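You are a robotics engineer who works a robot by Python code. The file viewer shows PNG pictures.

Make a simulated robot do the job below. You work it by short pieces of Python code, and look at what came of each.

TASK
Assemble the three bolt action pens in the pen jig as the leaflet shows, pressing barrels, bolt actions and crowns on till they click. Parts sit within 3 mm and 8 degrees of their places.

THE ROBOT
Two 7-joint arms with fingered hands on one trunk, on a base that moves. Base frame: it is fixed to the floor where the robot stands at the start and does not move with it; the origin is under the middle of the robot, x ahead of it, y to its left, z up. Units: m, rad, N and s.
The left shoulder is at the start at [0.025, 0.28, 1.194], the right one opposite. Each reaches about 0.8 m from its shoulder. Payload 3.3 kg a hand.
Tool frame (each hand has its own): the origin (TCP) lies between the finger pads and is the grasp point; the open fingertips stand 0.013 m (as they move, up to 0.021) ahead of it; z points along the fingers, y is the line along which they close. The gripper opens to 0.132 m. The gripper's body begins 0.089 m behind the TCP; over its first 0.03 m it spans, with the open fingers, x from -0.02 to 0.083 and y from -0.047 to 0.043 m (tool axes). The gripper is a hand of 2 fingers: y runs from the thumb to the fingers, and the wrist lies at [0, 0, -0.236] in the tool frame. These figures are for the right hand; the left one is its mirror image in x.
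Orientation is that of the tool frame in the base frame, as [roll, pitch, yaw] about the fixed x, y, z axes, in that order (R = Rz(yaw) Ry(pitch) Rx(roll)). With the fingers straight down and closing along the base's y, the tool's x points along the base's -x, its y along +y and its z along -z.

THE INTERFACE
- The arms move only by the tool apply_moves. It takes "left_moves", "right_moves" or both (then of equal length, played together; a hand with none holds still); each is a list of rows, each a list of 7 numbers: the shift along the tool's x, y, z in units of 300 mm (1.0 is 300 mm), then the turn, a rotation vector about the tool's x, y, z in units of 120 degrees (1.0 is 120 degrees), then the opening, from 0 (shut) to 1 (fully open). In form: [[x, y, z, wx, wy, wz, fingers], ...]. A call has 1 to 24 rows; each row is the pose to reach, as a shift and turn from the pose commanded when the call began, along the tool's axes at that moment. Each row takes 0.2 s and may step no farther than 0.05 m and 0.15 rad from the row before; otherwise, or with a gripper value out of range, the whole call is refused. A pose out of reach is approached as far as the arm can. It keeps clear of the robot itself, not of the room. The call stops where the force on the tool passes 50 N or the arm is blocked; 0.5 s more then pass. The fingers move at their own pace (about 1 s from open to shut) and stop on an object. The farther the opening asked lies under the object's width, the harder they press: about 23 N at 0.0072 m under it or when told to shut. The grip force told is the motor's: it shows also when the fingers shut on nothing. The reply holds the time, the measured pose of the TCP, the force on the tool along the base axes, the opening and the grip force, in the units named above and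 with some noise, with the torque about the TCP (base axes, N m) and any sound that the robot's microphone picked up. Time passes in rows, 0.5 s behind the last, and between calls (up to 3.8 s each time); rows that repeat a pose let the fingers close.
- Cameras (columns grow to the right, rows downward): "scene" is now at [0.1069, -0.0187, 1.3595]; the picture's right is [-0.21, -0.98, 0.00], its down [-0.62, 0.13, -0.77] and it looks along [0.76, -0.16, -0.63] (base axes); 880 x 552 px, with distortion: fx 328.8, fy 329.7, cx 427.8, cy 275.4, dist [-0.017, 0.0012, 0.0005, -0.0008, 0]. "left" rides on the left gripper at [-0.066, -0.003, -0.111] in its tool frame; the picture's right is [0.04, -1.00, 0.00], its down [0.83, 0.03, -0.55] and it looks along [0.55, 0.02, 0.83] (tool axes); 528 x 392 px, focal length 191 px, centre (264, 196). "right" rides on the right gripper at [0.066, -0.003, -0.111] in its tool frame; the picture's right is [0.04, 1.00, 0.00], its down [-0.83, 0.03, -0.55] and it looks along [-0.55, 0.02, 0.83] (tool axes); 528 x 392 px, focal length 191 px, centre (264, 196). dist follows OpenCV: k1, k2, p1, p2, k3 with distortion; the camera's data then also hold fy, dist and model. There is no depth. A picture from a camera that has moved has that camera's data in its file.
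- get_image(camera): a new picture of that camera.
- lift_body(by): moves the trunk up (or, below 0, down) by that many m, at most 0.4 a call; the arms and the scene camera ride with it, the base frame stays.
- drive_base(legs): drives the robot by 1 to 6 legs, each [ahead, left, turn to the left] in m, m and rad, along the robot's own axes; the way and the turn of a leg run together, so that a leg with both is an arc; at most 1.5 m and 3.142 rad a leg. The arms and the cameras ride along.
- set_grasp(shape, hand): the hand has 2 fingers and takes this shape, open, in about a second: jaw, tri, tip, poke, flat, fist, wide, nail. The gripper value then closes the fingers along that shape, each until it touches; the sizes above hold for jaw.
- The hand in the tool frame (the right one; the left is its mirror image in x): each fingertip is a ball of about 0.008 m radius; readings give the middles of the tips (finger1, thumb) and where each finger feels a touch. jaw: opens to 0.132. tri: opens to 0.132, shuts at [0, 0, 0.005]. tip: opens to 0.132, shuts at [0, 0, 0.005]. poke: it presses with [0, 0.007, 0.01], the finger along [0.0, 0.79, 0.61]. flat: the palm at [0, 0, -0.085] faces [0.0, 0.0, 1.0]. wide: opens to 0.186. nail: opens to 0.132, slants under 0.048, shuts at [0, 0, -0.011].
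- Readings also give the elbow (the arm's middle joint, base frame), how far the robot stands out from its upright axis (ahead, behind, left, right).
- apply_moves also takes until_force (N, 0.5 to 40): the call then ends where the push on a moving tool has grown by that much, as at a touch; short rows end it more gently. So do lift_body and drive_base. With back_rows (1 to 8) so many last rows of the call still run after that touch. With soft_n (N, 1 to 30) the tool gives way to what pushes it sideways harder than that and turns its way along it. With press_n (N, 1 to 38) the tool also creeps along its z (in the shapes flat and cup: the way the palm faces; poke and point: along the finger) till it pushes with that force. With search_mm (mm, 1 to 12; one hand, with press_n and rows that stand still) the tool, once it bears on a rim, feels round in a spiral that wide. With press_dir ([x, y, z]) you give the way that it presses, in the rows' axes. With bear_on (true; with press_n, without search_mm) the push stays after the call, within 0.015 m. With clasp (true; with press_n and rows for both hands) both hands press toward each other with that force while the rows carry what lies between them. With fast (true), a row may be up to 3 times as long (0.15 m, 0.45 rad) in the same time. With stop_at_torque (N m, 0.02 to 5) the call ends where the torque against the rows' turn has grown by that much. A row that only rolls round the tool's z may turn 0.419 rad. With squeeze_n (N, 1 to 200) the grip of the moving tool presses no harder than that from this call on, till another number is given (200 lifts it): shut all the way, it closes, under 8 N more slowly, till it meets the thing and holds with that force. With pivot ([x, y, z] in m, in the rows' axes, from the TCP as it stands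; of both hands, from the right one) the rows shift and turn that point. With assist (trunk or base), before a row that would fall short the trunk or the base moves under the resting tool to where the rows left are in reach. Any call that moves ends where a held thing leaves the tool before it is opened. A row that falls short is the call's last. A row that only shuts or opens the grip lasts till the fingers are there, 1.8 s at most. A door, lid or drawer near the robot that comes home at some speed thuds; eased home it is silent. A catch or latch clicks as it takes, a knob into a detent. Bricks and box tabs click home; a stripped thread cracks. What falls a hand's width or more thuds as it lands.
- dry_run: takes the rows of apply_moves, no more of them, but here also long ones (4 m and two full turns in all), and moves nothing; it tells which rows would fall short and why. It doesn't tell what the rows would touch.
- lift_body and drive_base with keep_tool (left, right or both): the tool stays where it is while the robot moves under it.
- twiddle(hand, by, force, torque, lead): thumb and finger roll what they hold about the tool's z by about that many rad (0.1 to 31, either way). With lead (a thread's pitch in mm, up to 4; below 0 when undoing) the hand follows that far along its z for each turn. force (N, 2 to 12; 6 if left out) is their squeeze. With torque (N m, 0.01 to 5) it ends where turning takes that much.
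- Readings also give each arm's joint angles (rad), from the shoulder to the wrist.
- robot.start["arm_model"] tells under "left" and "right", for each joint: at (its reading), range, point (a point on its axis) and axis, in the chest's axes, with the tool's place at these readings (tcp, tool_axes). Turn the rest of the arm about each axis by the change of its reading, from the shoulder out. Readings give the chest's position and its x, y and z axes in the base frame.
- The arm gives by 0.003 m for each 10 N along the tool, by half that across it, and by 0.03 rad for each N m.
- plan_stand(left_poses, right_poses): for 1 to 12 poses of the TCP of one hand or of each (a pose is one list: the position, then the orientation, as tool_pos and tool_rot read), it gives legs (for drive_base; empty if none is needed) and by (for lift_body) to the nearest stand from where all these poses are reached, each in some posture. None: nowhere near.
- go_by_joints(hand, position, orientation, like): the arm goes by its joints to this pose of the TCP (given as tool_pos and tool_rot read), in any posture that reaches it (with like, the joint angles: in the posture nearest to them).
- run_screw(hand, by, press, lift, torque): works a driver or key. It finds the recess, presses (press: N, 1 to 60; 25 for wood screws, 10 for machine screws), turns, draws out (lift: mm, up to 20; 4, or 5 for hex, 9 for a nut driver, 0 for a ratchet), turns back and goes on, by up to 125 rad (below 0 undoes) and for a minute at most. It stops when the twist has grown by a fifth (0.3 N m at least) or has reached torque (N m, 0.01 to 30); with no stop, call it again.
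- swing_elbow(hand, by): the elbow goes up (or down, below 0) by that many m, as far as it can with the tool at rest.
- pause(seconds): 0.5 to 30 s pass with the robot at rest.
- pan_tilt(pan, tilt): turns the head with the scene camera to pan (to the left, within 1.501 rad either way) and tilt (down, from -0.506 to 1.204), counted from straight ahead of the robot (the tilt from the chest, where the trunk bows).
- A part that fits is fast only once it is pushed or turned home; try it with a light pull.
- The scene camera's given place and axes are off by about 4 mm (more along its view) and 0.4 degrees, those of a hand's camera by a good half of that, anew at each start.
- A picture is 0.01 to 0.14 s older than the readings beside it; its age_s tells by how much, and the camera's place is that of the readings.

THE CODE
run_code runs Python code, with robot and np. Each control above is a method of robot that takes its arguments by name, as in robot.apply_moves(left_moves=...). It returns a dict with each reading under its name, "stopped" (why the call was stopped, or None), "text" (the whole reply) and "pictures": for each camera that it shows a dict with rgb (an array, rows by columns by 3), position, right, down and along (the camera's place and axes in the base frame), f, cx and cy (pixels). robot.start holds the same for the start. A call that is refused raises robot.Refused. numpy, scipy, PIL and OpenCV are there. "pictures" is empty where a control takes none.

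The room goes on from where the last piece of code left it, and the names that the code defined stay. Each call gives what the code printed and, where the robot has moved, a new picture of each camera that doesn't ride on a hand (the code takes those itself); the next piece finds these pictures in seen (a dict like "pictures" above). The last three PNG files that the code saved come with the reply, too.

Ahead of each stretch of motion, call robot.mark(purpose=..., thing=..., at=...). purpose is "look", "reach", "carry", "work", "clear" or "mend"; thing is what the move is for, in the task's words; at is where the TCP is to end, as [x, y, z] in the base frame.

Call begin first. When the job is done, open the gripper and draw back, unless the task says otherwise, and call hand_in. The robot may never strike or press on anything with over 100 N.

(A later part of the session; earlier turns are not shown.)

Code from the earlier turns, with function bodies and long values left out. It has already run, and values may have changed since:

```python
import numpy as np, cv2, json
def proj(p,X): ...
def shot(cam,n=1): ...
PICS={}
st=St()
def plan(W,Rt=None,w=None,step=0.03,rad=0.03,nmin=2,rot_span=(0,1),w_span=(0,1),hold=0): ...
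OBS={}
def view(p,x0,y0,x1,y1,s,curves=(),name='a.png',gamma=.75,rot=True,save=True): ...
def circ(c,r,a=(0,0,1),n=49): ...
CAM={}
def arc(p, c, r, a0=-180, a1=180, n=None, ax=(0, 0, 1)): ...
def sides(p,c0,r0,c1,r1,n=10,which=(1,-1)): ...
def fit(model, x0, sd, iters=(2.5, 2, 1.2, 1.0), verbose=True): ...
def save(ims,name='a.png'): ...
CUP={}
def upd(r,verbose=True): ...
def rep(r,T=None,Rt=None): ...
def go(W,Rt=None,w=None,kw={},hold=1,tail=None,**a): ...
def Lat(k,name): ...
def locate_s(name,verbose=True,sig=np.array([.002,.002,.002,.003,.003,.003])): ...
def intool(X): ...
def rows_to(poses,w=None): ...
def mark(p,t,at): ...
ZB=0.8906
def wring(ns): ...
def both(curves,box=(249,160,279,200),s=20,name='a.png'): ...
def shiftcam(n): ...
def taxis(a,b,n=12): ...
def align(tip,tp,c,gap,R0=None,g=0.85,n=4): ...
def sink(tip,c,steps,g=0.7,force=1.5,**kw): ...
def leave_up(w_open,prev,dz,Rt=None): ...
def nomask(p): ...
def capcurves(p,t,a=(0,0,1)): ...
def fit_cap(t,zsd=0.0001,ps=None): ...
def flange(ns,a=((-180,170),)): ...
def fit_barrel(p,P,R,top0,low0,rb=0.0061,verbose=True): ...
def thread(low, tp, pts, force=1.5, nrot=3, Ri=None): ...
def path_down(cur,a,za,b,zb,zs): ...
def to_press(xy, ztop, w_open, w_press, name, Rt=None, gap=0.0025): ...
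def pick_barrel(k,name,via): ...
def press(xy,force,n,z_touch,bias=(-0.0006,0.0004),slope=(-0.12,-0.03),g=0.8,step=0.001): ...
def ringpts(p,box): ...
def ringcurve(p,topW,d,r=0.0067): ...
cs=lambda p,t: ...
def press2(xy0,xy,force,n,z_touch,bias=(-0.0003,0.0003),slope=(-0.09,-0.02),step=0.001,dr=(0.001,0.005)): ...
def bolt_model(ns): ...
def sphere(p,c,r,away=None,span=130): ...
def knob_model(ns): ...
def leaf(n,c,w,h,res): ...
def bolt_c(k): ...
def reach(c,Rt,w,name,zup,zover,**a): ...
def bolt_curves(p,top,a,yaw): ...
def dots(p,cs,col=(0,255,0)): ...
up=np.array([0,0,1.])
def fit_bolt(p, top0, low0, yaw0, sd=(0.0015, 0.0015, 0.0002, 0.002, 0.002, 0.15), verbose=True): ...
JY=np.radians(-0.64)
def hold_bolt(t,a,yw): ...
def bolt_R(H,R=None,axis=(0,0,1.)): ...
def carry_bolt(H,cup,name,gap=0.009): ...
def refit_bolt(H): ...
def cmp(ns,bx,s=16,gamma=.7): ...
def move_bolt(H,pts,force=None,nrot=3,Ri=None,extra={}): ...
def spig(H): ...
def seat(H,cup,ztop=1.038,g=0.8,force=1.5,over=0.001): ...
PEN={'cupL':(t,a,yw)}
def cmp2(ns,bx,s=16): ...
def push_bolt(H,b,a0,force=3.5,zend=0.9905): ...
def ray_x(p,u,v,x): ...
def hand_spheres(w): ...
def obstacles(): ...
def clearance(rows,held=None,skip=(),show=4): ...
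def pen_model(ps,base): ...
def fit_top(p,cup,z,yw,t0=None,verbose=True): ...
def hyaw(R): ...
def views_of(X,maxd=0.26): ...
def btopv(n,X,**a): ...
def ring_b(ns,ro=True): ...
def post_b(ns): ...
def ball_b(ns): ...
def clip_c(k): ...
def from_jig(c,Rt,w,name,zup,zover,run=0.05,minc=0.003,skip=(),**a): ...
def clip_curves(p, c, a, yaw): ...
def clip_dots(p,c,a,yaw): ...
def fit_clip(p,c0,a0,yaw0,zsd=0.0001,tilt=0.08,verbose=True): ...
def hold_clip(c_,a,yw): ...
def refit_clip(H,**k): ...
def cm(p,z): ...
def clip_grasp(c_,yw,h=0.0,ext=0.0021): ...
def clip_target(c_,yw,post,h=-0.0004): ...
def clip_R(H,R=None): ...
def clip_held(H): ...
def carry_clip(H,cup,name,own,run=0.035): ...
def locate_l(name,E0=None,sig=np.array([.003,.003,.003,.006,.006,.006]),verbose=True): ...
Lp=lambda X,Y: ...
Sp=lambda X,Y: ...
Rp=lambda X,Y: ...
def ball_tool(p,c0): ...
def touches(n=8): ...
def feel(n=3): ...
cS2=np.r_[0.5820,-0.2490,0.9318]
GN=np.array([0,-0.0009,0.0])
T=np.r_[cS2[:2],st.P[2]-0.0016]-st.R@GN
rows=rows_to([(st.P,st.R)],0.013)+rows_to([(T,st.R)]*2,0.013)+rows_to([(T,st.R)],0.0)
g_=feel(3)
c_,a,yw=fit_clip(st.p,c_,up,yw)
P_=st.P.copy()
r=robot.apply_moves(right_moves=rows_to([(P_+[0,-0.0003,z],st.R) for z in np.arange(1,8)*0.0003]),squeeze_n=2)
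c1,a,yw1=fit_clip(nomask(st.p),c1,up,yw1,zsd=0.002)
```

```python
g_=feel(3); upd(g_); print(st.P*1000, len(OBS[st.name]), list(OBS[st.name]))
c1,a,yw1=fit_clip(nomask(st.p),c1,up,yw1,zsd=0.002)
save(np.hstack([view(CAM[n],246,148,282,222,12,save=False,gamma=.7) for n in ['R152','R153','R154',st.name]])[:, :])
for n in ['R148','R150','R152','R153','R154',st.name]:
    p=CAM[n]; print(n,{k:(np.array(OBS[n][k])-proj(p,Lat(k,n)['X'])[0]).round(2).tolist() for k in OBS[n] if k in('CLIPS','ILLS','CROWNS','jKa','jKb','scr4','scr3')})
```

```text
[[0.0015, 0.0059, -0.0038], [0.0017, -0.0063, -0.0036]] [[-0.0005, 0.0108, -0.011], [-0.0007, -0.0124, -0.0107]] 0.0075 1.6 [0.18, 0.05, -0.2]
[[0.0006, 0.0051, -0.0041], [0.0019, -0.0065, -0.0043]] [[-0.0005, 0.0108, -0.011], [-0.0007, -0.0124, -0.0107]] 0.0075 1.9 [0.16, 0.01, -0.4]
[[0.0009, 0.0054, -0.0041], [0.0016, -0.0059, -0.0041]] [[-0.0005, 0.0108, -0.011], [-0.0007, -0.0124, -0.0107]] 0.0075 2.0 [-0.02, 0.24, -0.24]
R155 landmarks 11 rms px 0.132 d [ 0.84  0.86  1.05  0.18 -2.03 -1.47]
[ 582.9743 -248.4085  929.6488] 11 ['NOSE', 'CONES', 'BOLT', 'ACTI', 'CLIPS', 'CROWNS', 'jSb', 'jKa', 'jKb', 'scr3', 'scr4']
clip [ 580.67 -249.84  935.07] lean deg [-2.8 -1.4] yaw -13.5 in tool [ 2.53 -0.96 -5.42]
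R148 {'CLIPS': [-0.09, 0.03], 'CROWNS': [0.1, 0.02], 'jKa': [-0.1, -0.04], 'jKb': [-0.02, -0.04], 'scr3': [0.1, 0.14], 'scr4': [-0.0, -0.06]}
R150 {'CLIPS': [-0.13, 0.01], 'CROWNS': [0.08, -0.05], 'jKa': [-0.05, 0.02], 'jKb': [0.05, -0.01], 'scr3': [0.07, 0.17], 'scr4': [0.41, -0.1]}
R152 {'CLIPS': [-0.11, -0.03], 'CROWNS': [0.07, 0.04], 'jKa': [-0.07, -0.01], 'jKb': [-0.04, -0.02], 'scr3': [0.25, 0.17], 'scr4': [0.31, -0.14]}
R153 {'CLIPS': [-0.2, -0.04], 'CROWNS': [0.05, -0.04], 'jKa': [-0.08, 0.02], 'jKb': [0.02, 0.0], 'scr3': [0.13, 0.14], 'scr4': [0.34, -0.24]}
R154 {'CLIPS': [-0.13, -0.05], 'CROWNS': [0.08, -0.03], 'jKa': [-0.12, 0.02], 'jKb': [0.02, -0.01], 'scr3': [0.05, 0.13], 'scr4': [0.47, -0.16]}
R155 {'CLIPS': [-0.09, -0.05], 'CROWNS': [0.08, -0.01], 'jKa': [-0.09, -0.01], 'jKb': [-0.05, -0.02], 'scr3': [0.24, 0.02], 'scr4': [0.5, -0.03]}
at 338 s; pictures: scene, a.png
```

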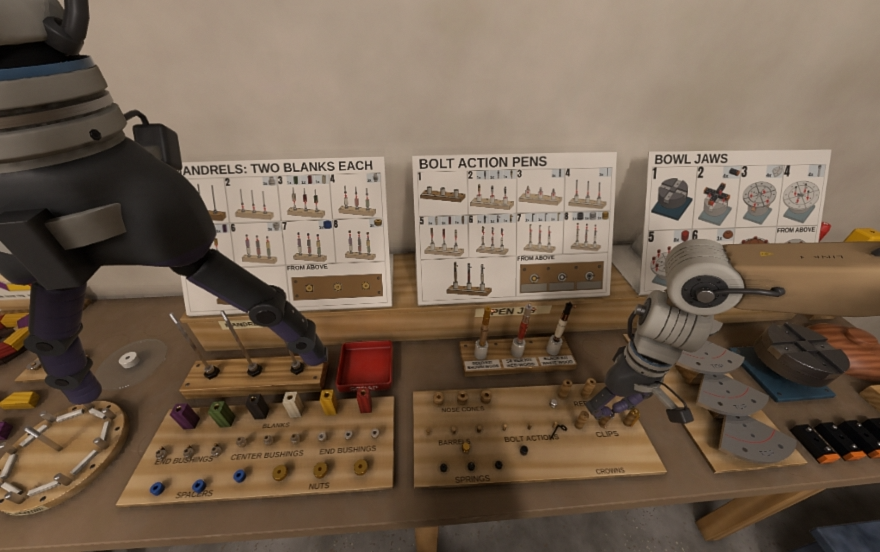

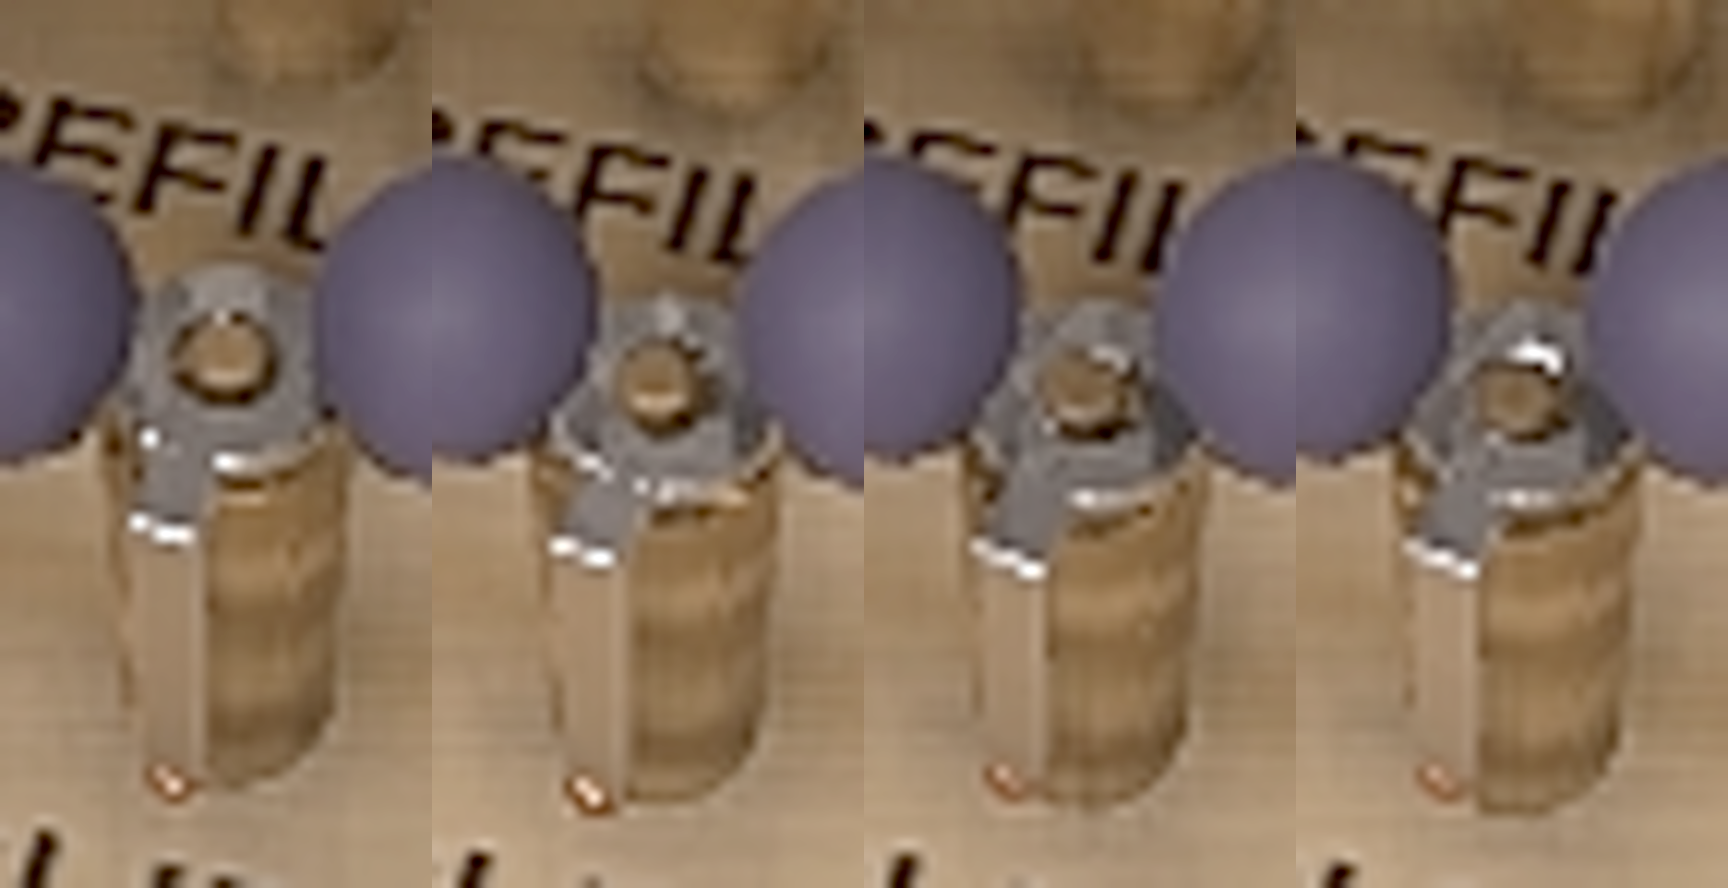

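```python
P_=st.P.copy(); T=P_+st.R@np.array([-0.0008,0,-0.0003])
r=robot.apply_moves(right_moves=rows_to([(T,st.R)]*2)); upd(r); rep(r,T); n1=st.name
r=robot.pause(seconds=4); upd(r); rep(r); n2=st.name
r=robot.pause(seconds=4); upd(r); rep(r); n3=st.name
save(np.hstack([view(CAM[n],246,148,282,222,11,save=False,gamma=.7) for n in ['R155',n1,n2,n3]]))
```

```text
R156 landmarks 11 rms px 0.146 d [ 0.81  0.88  1.04  0.62 -2.11 -1.51]
R156 t=338.0 lm=11 P=[ 583.13 -248.26  929.93] err=[-0.63 -0.   -0.02]
   read-vis=[-0.1 -1.9 -1.7] F=[-1.2, 0.7, -0.5] w=0.0075 g=1.9 tips=[[-0.0005, 0.0108, -0.011], [-0.0007, -0.0124, -0.0107]]
   right_touch [[0.001, 0.0055, -0.0031], [0.002, -0.0057, -0.0038]]
R157 landmarks 11 rms px 0.142 d [ 1.47  0.27  0.12  1.26  0.05 -0.01]
R157 t=342.0 lm=11 P=[ 583.52 -248.04  930.27]
   read-vis=[-0.5 -1.4 -0.4] F=[-0.2, 0.7, 0.5] w=0.0075 g=1.9 tips=[[-0.0005, 0.0108, -0.011], [-0.0007, -0.0124, -0.0107]]
   right_mean force [-0.14, -0.11, -0.05]
   right_touch [[0.0022, 0.0049, -0.004], [0.0019, -0.0063, -0.0041]]
R158 landmarks 11 rms px 0.136 d [ 1.48  0.28  0.12  1.24  0.02 -0.  ]
R158 t=346.0 lm=11 P=[ 583.52 -248.03  930.28]
   read-vis=[-0.5 -1.4 -0.4] F=[-0.6, 0.1, 0.3] w=0.0074 g=1.8 tips=[[-0.0005, 0.0108, -0.011], [-0.0007, -0.0124, -0.0107]]
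   right_mean force [-0.11, 0.04, -0.1]
   right_touch [[0.0019, 0.0053, -0.0045], [0.0024, -0.0075, -0.0046]]
at 346 s; pictures: scene, a.png
```

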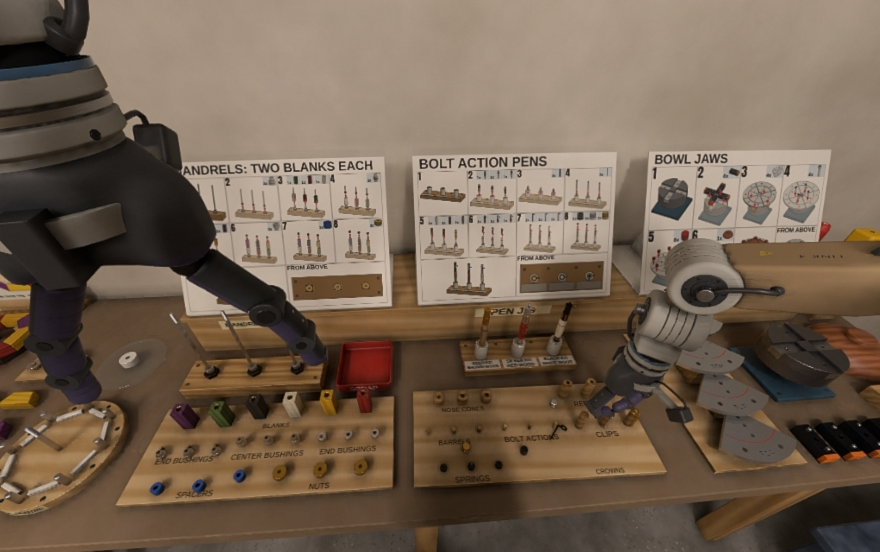

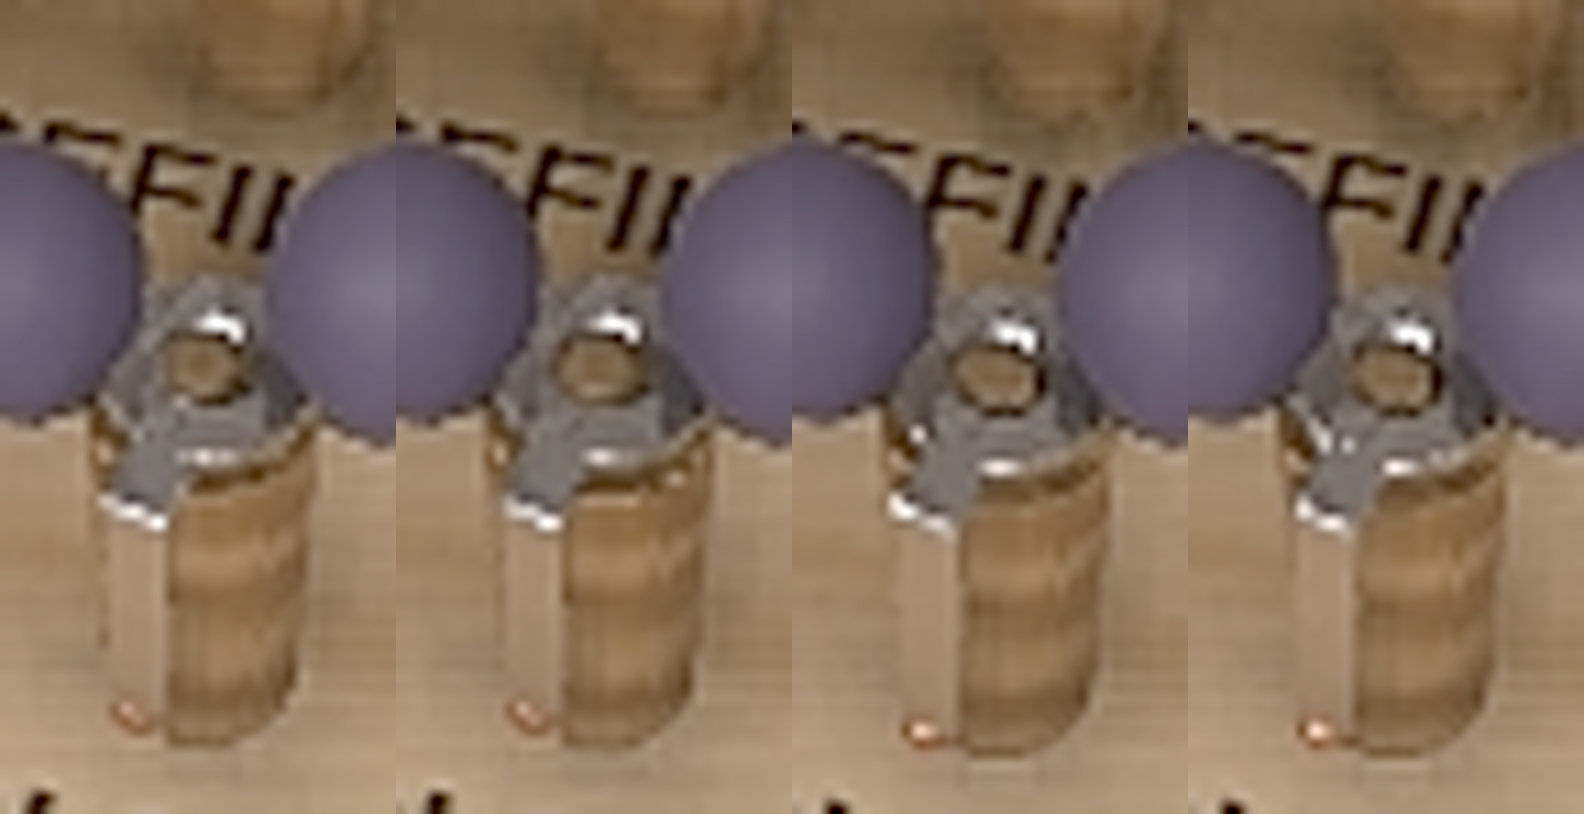

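```python
P_=st.P.copy(); T=P_+st.R@np.array([0.0022,0,0.0004])
r=robot.apply_moves(right_moves=rows_to([(P_+(T-P_)*u,st.R) for u in (0.25,0.5,0.75,1,1,1)])); upd(r); rep(r,T); n4=st.name
g_=feel(2); upd(g_); print(st.P*1000)
save(np.hstack([view(CAM[n],246,148,282,222,11,save=False,gamma=.7) for n in ['R152',n3,n4,st.name]]))
```

```text
R159 t=347.3 lm=11 P=[ 582.26 -248.84  929.99] err=[ 0.9  -0.4   0.11]
   read-vis=[-0.4 -0.4 -1.7] F=[0.2, 1.9, 0.7] w=0.0074 g=2.0 tips=[[-0.0005, 0.0108, -0.011], [-0.0007, -0.0124, -0.0107]]
   right_mean force [0.46, 1.23, -0.2]
   right_touch [[0.0001, 0.0062, -0.0046], [0.0005, -0.0064, -0.0041]]
[[0.0001, 0.0057, -0.0043], [0.0015, -0.006, -0.0044]] [[-0.0005, 0.0108, -0.011], [-0.0003, -0.012, -0.0115]] 0.0075 2.4 [0.55, 1.75, -0.13]
[[0.0002, 0.0064, -0.0042], [0.0012, -0.0057, -0.0042]] [[-0.0005, 0.0108, -0.011], [-0.0003, -0.012, -0.0115]] 0.0075 1.6 [0.75, 1.86, 0.04]
R160 landmarks 11 rms px 0.134 d [ 0.39 -0.38  0.39  1.03  0.13 -1.61]
[ 582.2618 -248.8917  929.9719]
at 348 s; pictures: scene, a.png
```

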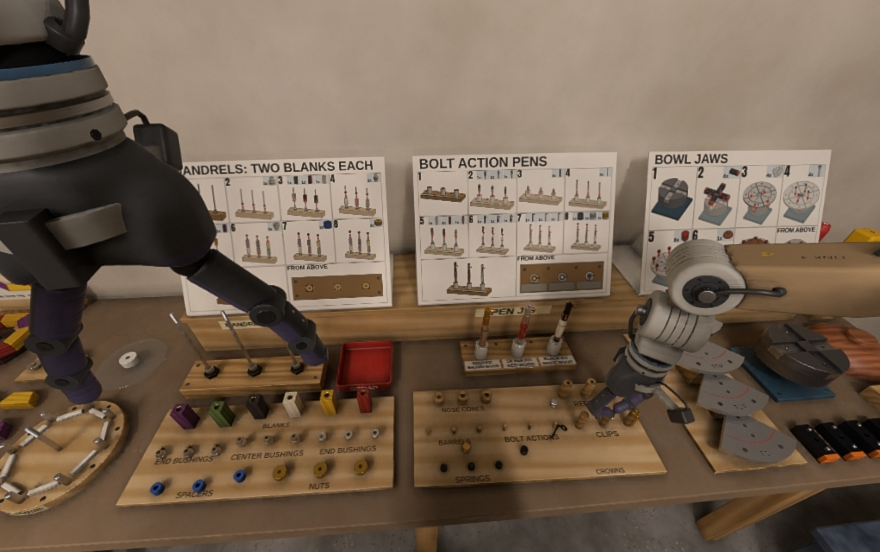

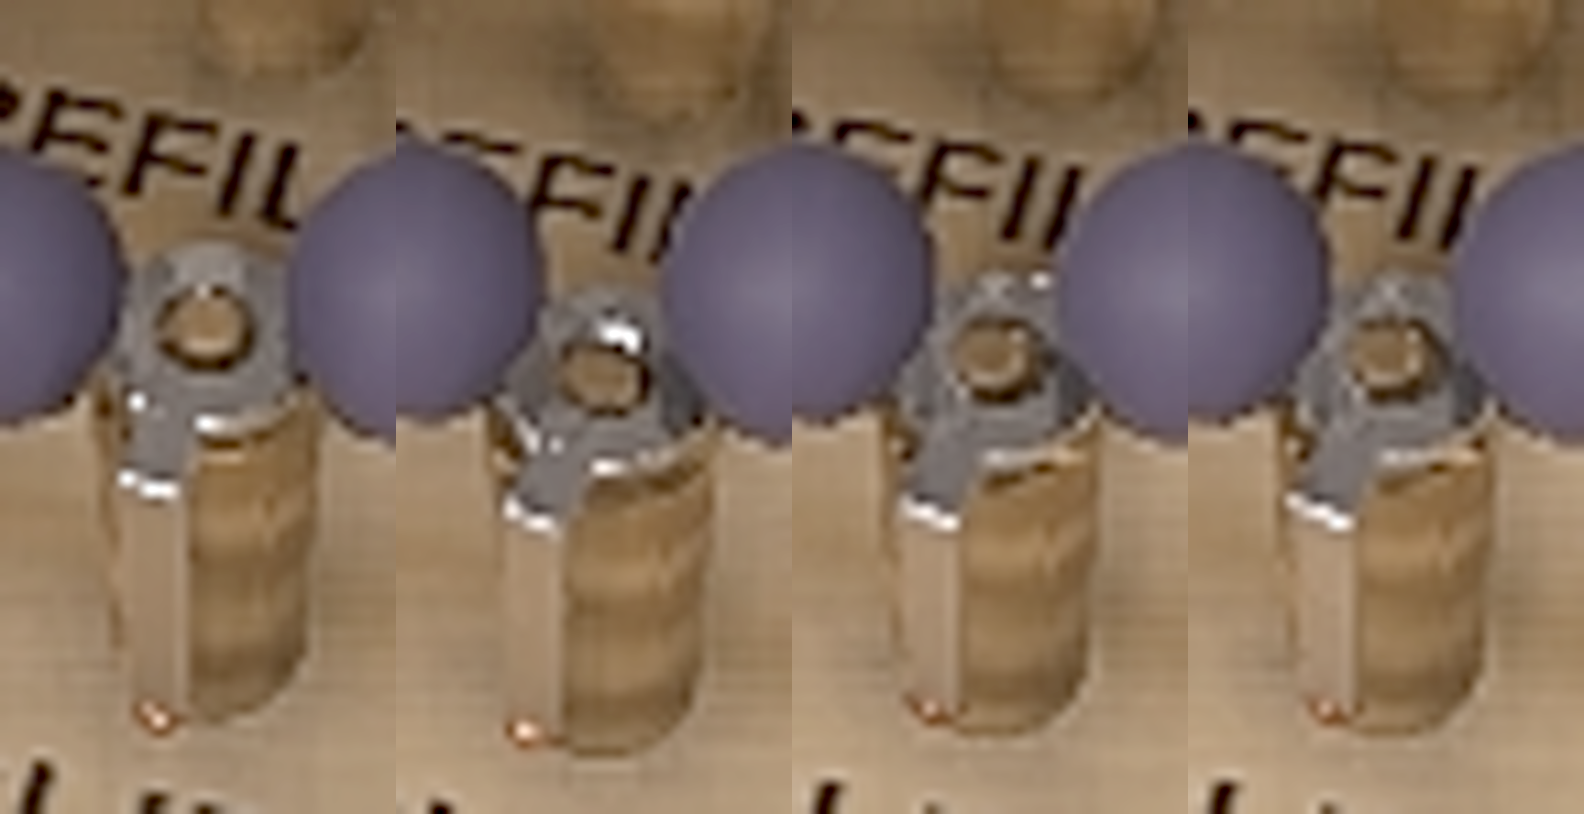

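```python
post=np.r_[0.5823,-0.2489]
def ov(n,cring,yw,s=16,box=(250,150,280,200)):
    p=CAM[n]
    cur=dots(p,[circ(np.r_[post,0.9338],0.0022,n=13),arc(p,np.r_[post,0.9303],0.0072,-60,60,9),arc(p,np.r_[post,ZB],0.0072,-60,60,9)],(255,0,0))
    if cring is not None:
        d=clip_curves(p,cring,up,yw); cur+=dots(p,[d['ring'],d['hole'],d['ball']]+d['tab'])
    return view(p,*box,s,cur,save=False,gamma=.7)
bx=(250,148,280,206)
save(np.hstack([ov('R152',np.r_[post,0.9318],np.radians(-2.7),13,bx),ov('R160',np.r_[post,0.9318],np.radians(-11.5),13,bx),ov('R160',np.r_[post+[-0.0005,-0.0005],0.9342],np.radians(-11.5),13,bx),ov('R158',np.r_[post,0.9346],np.radians(-11.5),13,bx)]))
PICS['S160']=shot('scene',8); ps=locate_s('S160'); pl=shot('left',8); PICS['L2']=pl
save(np.hstack([view(ps,590,390,640,440,12,save=False,rot=False,gamma=.6),view(pl,475,35,525,85,12,save=False,rot=False,gamma=.6)]),'b.png')
```

```text
S160 22 rms 0.172 [-0.96  0.58  0.49  0.96 -0.93 -0.76]
at 348 s; pictures: a.png, b.png
```

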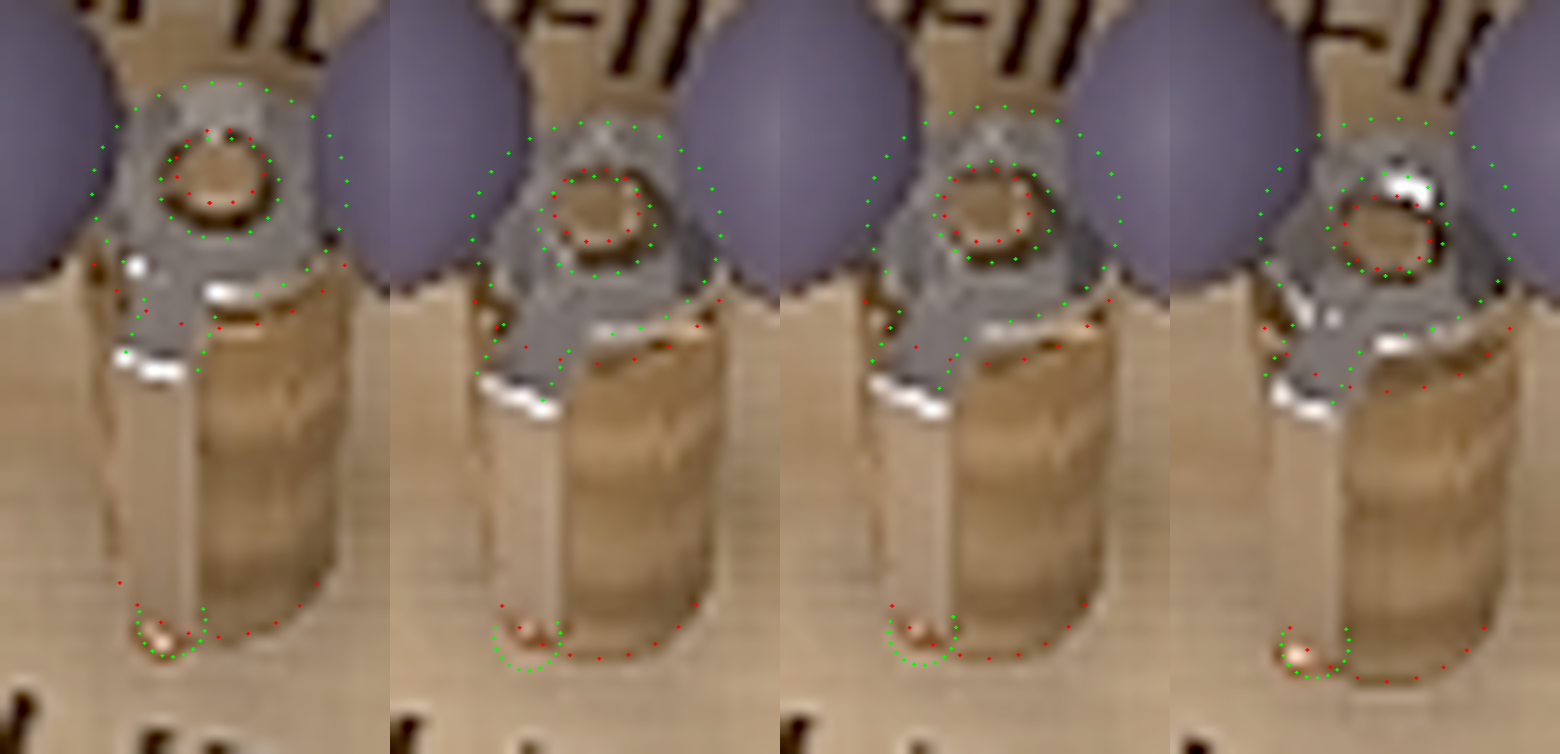

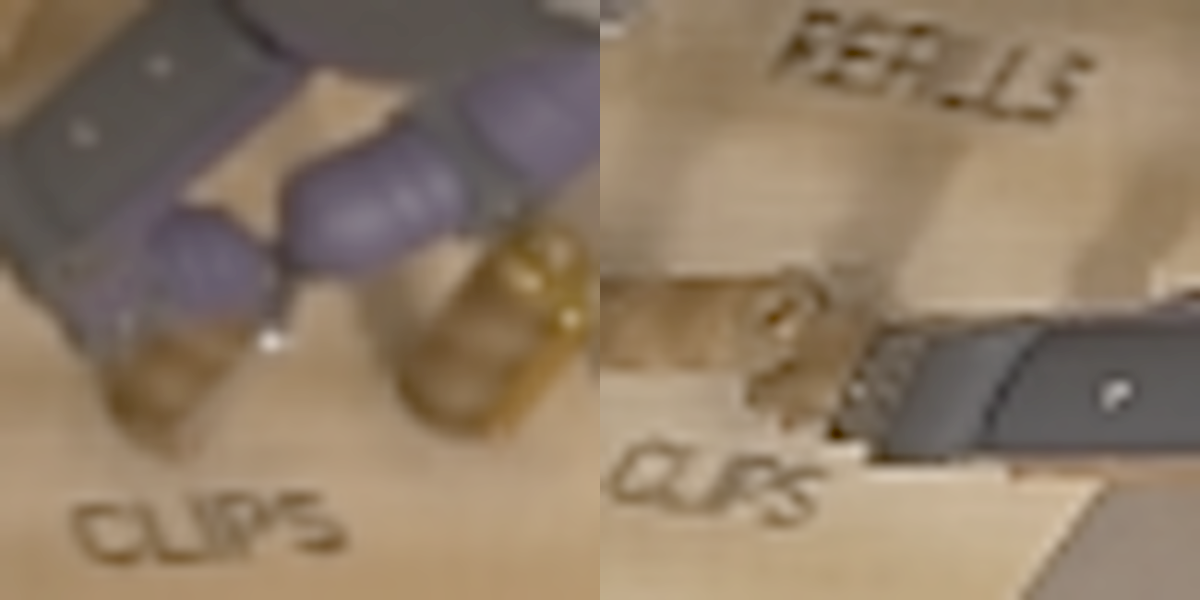

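```python
P_=st.P.copy(); T=P_+np.array([0.0002,0.0007,0.0015])
r=robot.apply_moves(right_moves=rows_to([(P_+(T-P_)*u,st.R) for u in (0.25,0.5,0.75,1,1,1)])); upd(r); rep(r,T); n5=st.name
save(np.hstack([ov(n,None,0,13,bx) for n in ['R152','R158','R160',n5]]))
```

```text
R161 landmarks 11 rms px 0.221 d [ 0.05  0.76  0.41  1.09 -0.74 -0.79]
R161 t=349.6 lm=11 P=[ 581.93 -248.49  931.53] err=[-0.53 -0.3   0.06]
   read-vis=[-1.5 -2.1 -1.5] F=[0.1, -0.1, -0.7] w=0.0074 g=2.2 tips=[[-0.0005, 0.0108, -0.011], [0.0003, -0.0119, -0.0114]]
   right_mean force [-0.07, 0.23, -0.1]
   right_touch [[-0.0013, 0.0047, -0.0039], [-0.0004, -0.0066, -0.0041]]
at 350 s; pictures: scene, a.png
```

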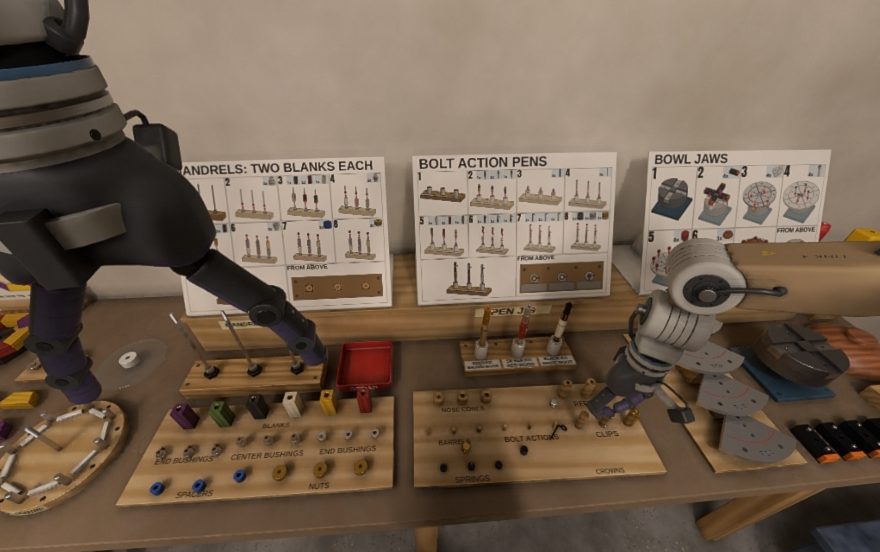

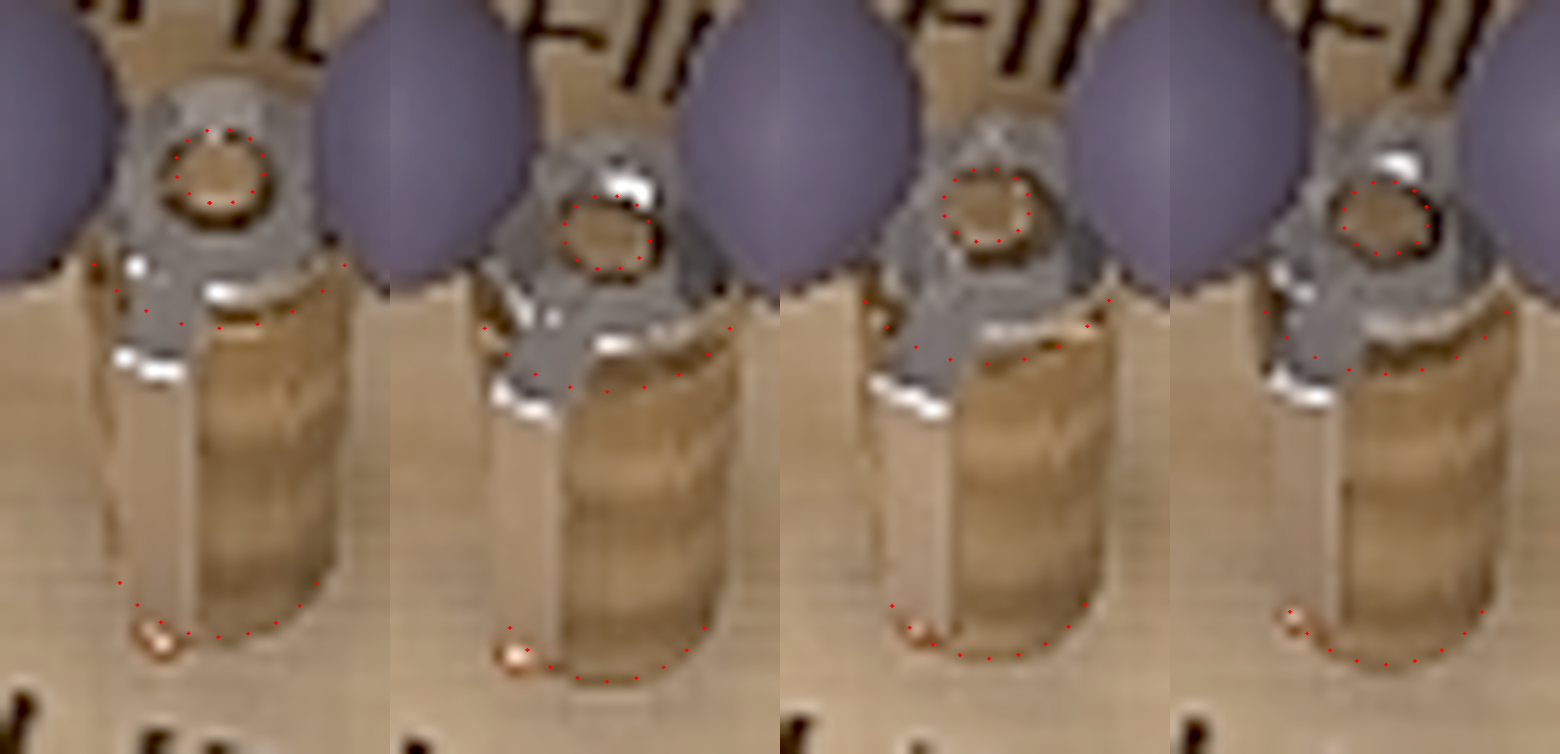

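```python
P_=st.P.copy(); T=P_+np.array([-0.0002,0.0,0.005])
r=robot.apply_moves(right_moves=rows_to([(P_+(T-P_)*u,st.R) for u in (0.15,0.3,0.5,0.75,1,1,1,1)])); upd(r); rep(r,T); n6=st.name
save(np.hstack([ov(n,None,0,13,bx) for n in ['R160',n5,n6]]))
```

```text
R162 landmarks 11 rms px 0.196 d [ 0.62  0.34  0.31  0.99 -1.49  0.03]
R162 t=351.3 lm=11 P=[ 581.14 -248.5   936.84] err=[-0.6  -0.02  0.31]
   read-vis=[-0.5 -1.6 -1.3] F=[-0.4, 0.1, 0.0] w=0.0074 g=2.1 tips=[[-0.0005, 0.0108, -0.011], [0.0003, -0.0119, -0.0114]]
   right_mean force [-0.27, -0.18, -0.4]
   right_touch [[-0.0019, 0.0053, -0.0043], [-0.0004, -0.006, -0.0039]]
at 351 s; pictures: scene, a.png
```

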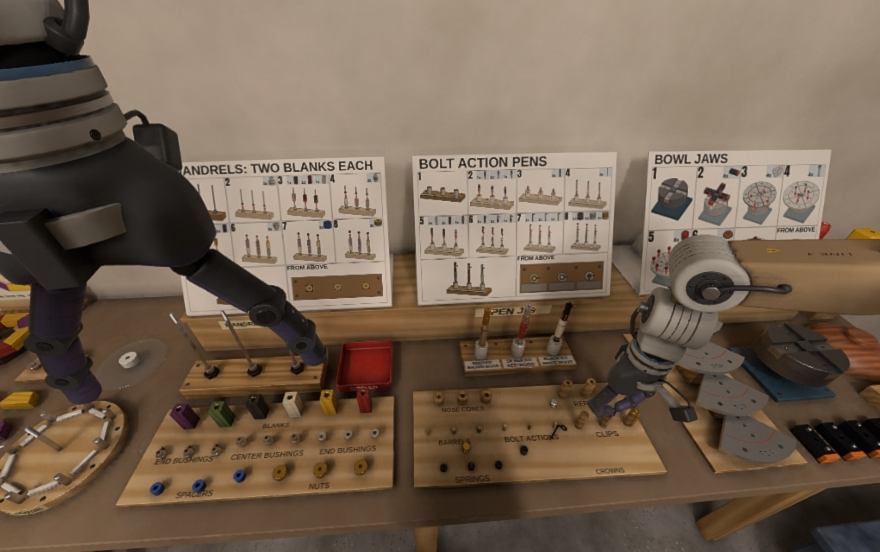

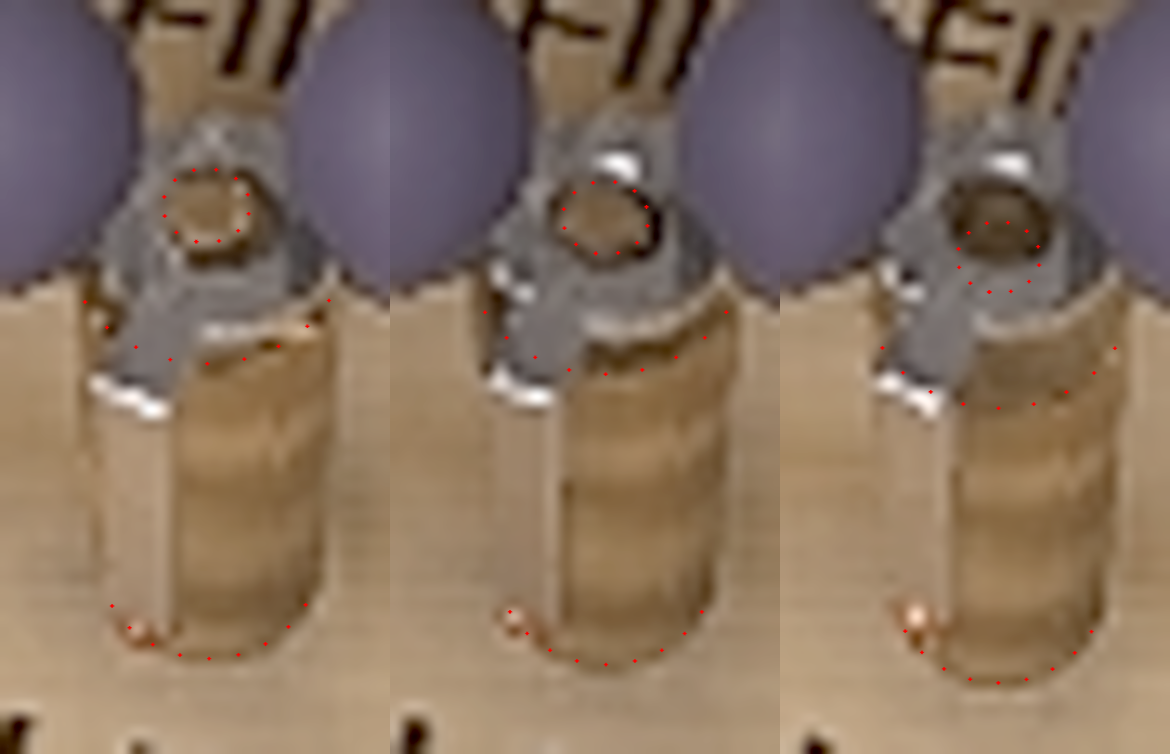

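```python
def fit_clip2(p,c0,a0,yaw0,verbose=True,tilt=0.1):
    q=nomask(p); z=c0[2]
    def un(x):
        a=np.array([x[2],x[3],1.]); return np.r_[x[:2],z],a/np.linalg.norm(a),x[4]
    def m(x):
        c,a,yw=un(x); d=clip_curves(q,c,a,yw)
        return [(q,arc(q,c,0.0064,155,205,6,ax=a)),(q,arc(q,c,0.0029,-110,110,12,ax=a)),(q,d['ball']),(q,d['tab'][0]),(q,d['tab'][1])]
    x=fit(m,list(c0[:2])+[a0[0]/a0[2],a0[1]/a0[2],yaw0],[.0015,.0015,tilt,tilt,.05],iters=(1.5,1.2,1,1),verbose=False)
    c_,a,yw=un(x)
    if verbose: print('clip',(c_*1000).round(2),'lean deg',np.degrees(a[:2]).round(1),'yaw',np.degrees(yw).round(1),'in tool',(intool(c_)*1000).round(2),'axis',(st.R.T@a).round(3))
    return c_,a,yw
c0=st.P+st.R@np.array([0,-0.0005,-0.0023]); a0=st.R@np.array([0.07,0,-1]); a0/=np.linalg.norm(a0)
c_,a,yw=fit_clip2(st.p,c0,a0,np.radians(-11.5)); H=hold_clip(c_,a,yw)
both(clip_dots(st.p,c_,a,yw),box=(248,145,282,206),s=14)
print(hyaw(st.R))
```

```text
clip [ 581.58 -249.15  939.14] lean deg [-4.  -2.6] yaw -10.1 in tool [-0.32 -0.71 -2.3 ] axis [ 0.076 -0.029 -0.997]
10.82770448148785
at 351 s; pictures: a.png
```

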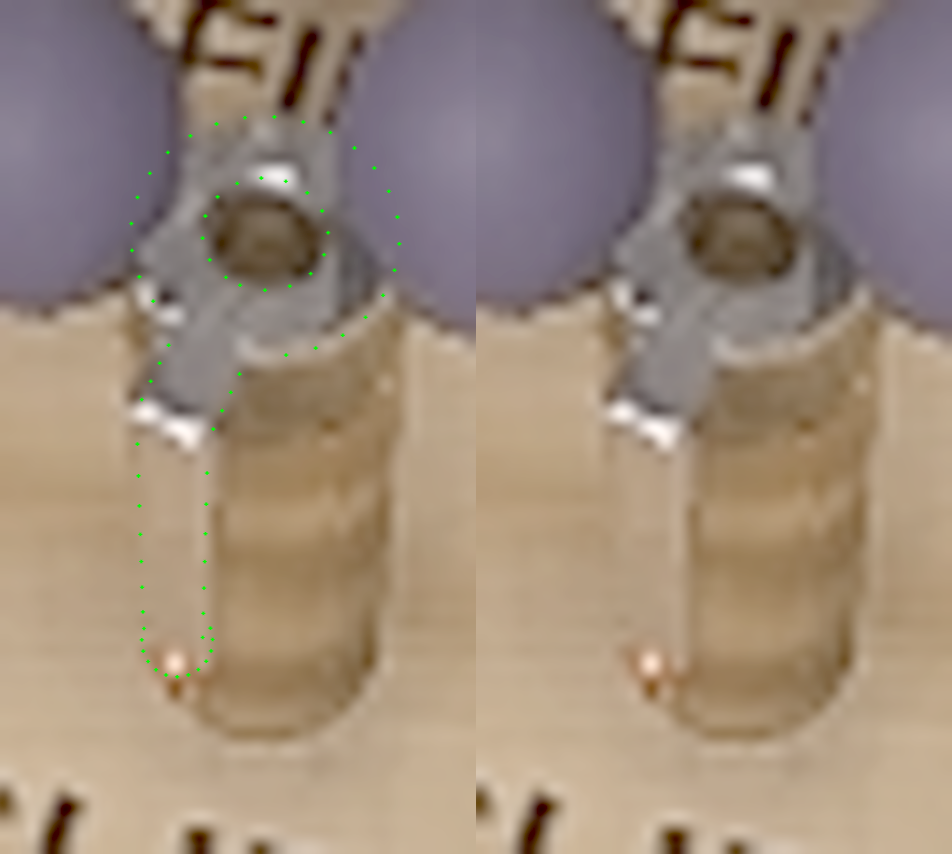

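```python
jaw_spheres=hand_spheres
def nail_spheres(w):
    tip=w/2+0.0085; S=[]
    pts=[(tip,-0.011,0.0087),(tip+0.020,-0.018,0.0095),(tip*0.4+0.044,-0.046,0.014),(0.032,-0.084,0.014)]
    for a,b in zip(pts[:-1],pts[1:]):
        for t in np.linspace(0,1,6):
            y,z,r=np.array(a)*(1-t)+np.array(b)*t; S+=[(0,y,z,r),(0,-y,z,r)]
    for x in (-0.003,0.003): S+=[(x,tip-0.005,-0.002,0.001),(x,-tip+0.005,-0.002,0.001)]
    for x in (-0.01,0.02,0.05,0.073):
        for y in (-0.037,-0.012,0.012,0.033): S.append((x,y,-0.101,0.013))
    return np.array(S)
hand_spheres=nail_spheres
H['a']=np.array([0.045,-0.02,-1.]); H['a']/=np.linalg.norm(H['a'])
u=np.array([-np.cos(np.radians(-11)),-np.sin(np.radians(-11)),0]); H['u']=st.R.T@u
def carry_clip(H,cup,name,own,zh=1.0535,back=0.004,step=0.021):
    Rt=clip_R(H); T=np.r_[PEN[cup][0][:2]+[-back,0],zh]-Rt@H['t']; u=st.R@H['u']
    d=T[:2]-st.P[:2]; d/=np.linalg.norm(d); zc=T[2]+0.008
    a=dict(hold=2,rad=0.025,step=step,rot_span=(0.2,0.8))
    W=[st.P+[0,0,0.055]+np.r_[u[:2]*0.005,0],np.r_[T[:2]-np.array([0.055,0])-d*0.02,zc],np.r_[T[:2]-[0.012,0],zc],T]
    rows,_=plan(W,Rt,**a); print(len(rows),'rows')
    assert clearance(rows,clip_held(H),skip=(own,))>0.0015
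    mark('carry',name,T+[back,0,1.0402-zh]); return go(W,Rt,**a)
def refit_clip2(H,**k):
    u=st.R@H['u']; c_,a,yw=fit_clip2(st.p,st.P+st.R@H['t'],st.R@H['a'],np.arctan2(-u[1],-u[0]),**k); return hold_clip(c_,a,yw)
def show_clip(H,cup,box=(246,140,284,206),s=13,name='a.png'):
    c_=st.P+st.R@H['t']; a=st.R@H['a']; u=st.R@H['u']; yw=np.arctan2(-u[1],-u[0]); tp_=PEN[cup][0]
    both(clip_dots(st.p,c_,a,yw)+dots(st.p,[circ(tp_,0.0065,n=25),circ(tp_+[0,0,0.007],0.0021,n=11)],(255,0,0)),box=box,s=s,name=name)
r=carry_clip(H,'cupM','silver clip','clipS')
H1=refit_clip2(H); show_clip(H1,'cupM')
```

```text
20 rows
clearance mm [('cupM', np.float64(4.2), 17), ('cupMtop', np.float64(5.3), 17), ('cupMhandle', np.float64(9.8), 17), ('clipK', np.float64(12.4), 0)]
R163 t=356.0 lm=11 P=[ 742.3  -132.28 1051.02] err=[ 0.33  0.58 -0.18] rerr=[ 0.5 -6.2  1.9]
   read-vis=[ 0.8 -1.9 -0.8] F=[0.8, -0.4, 0.3] w=0.0073 g=2.0 tips=[[-0.0005, 0.0108, -0.011], [0.0003, -0.0119, -0.0114]]
   right_mean force [0.07, -0.16, -0.08]
   right_touch [[-0.0023, 0.0049, -0.004], [-0.0001, -0.007, -0.0044]]
clip [ 742.84 -132.57 1053.32] lean deg [-1.3  0.7] yaw 0.8 in tool [-0.3  -0.51 -2.3 ] axis [ 0.056 -0.003 -0.998]
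at 356 s; pictures: scene, a.png
```

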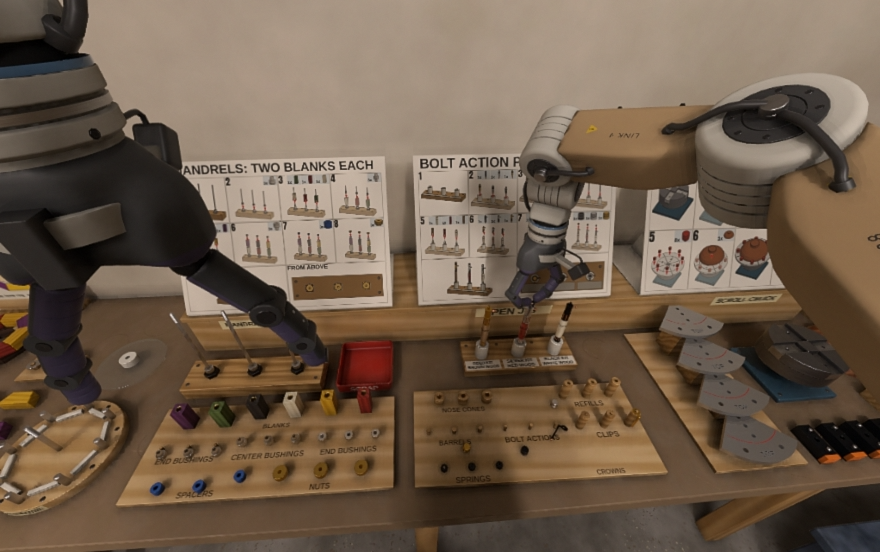

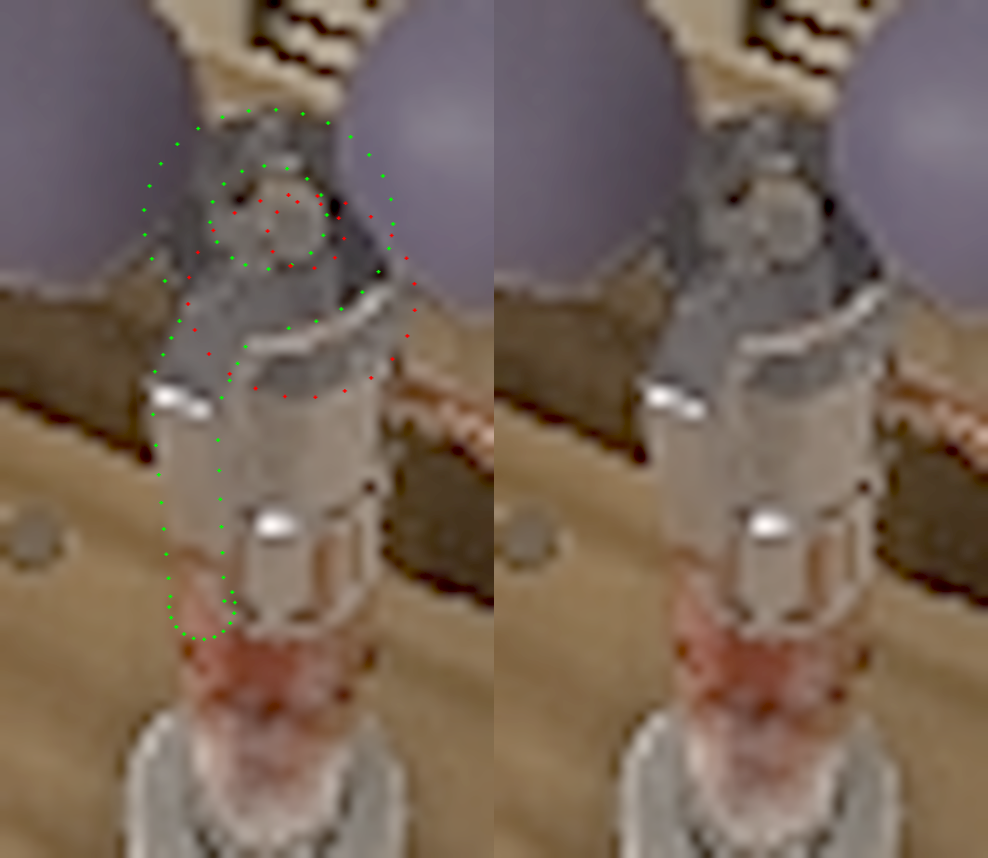

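```python
def pen_dots(p,t,cup):
    a=t-np.r_[CUP[cup][:2],0.925]; a/=np.linalg.norm(a)
    cs=[arc(p,t,0.0065,-100,100,13,ax=a),circ(t+a*0.007,0.0021,a,11),arc(p,t-a*0.0395,0.0063,-80,80,9,ax=a),arc(p,t-a*0.0205,0.0067,-80,80,9,ax=a),arc(p,np.r_[CUP[cup][:3]],0.0129,-120,120,17)]+sides(p,t-a*0.018,0.0063,t-a*0.002,0.0063,5)
    h=np.array([np.sin(JY),-np.cos(JY),0]); cs.append(sphere(p,t-a*0.0059+h*0.01345,0.0022))
    return dots(p,cs,(0,255,255))
print(PEN['cupM'][0]*1000, st.rms, list(OBS[st.name]))
both(pen_dots(st.p,PEN['cupM'][0],'cupM'),box=(236,128,284,200),s=13)
```

```text
[ 746.6061 -133.3321 1038.7   ] 0.07207658177286383 ['NOSE', 'CONES', 'BARR', 'jGa', 'jGb', 'jSa', 'jSb', 'jKa', 'jKb', 'scr2', 'scr3']
at 356 s; pictures: a.png
```

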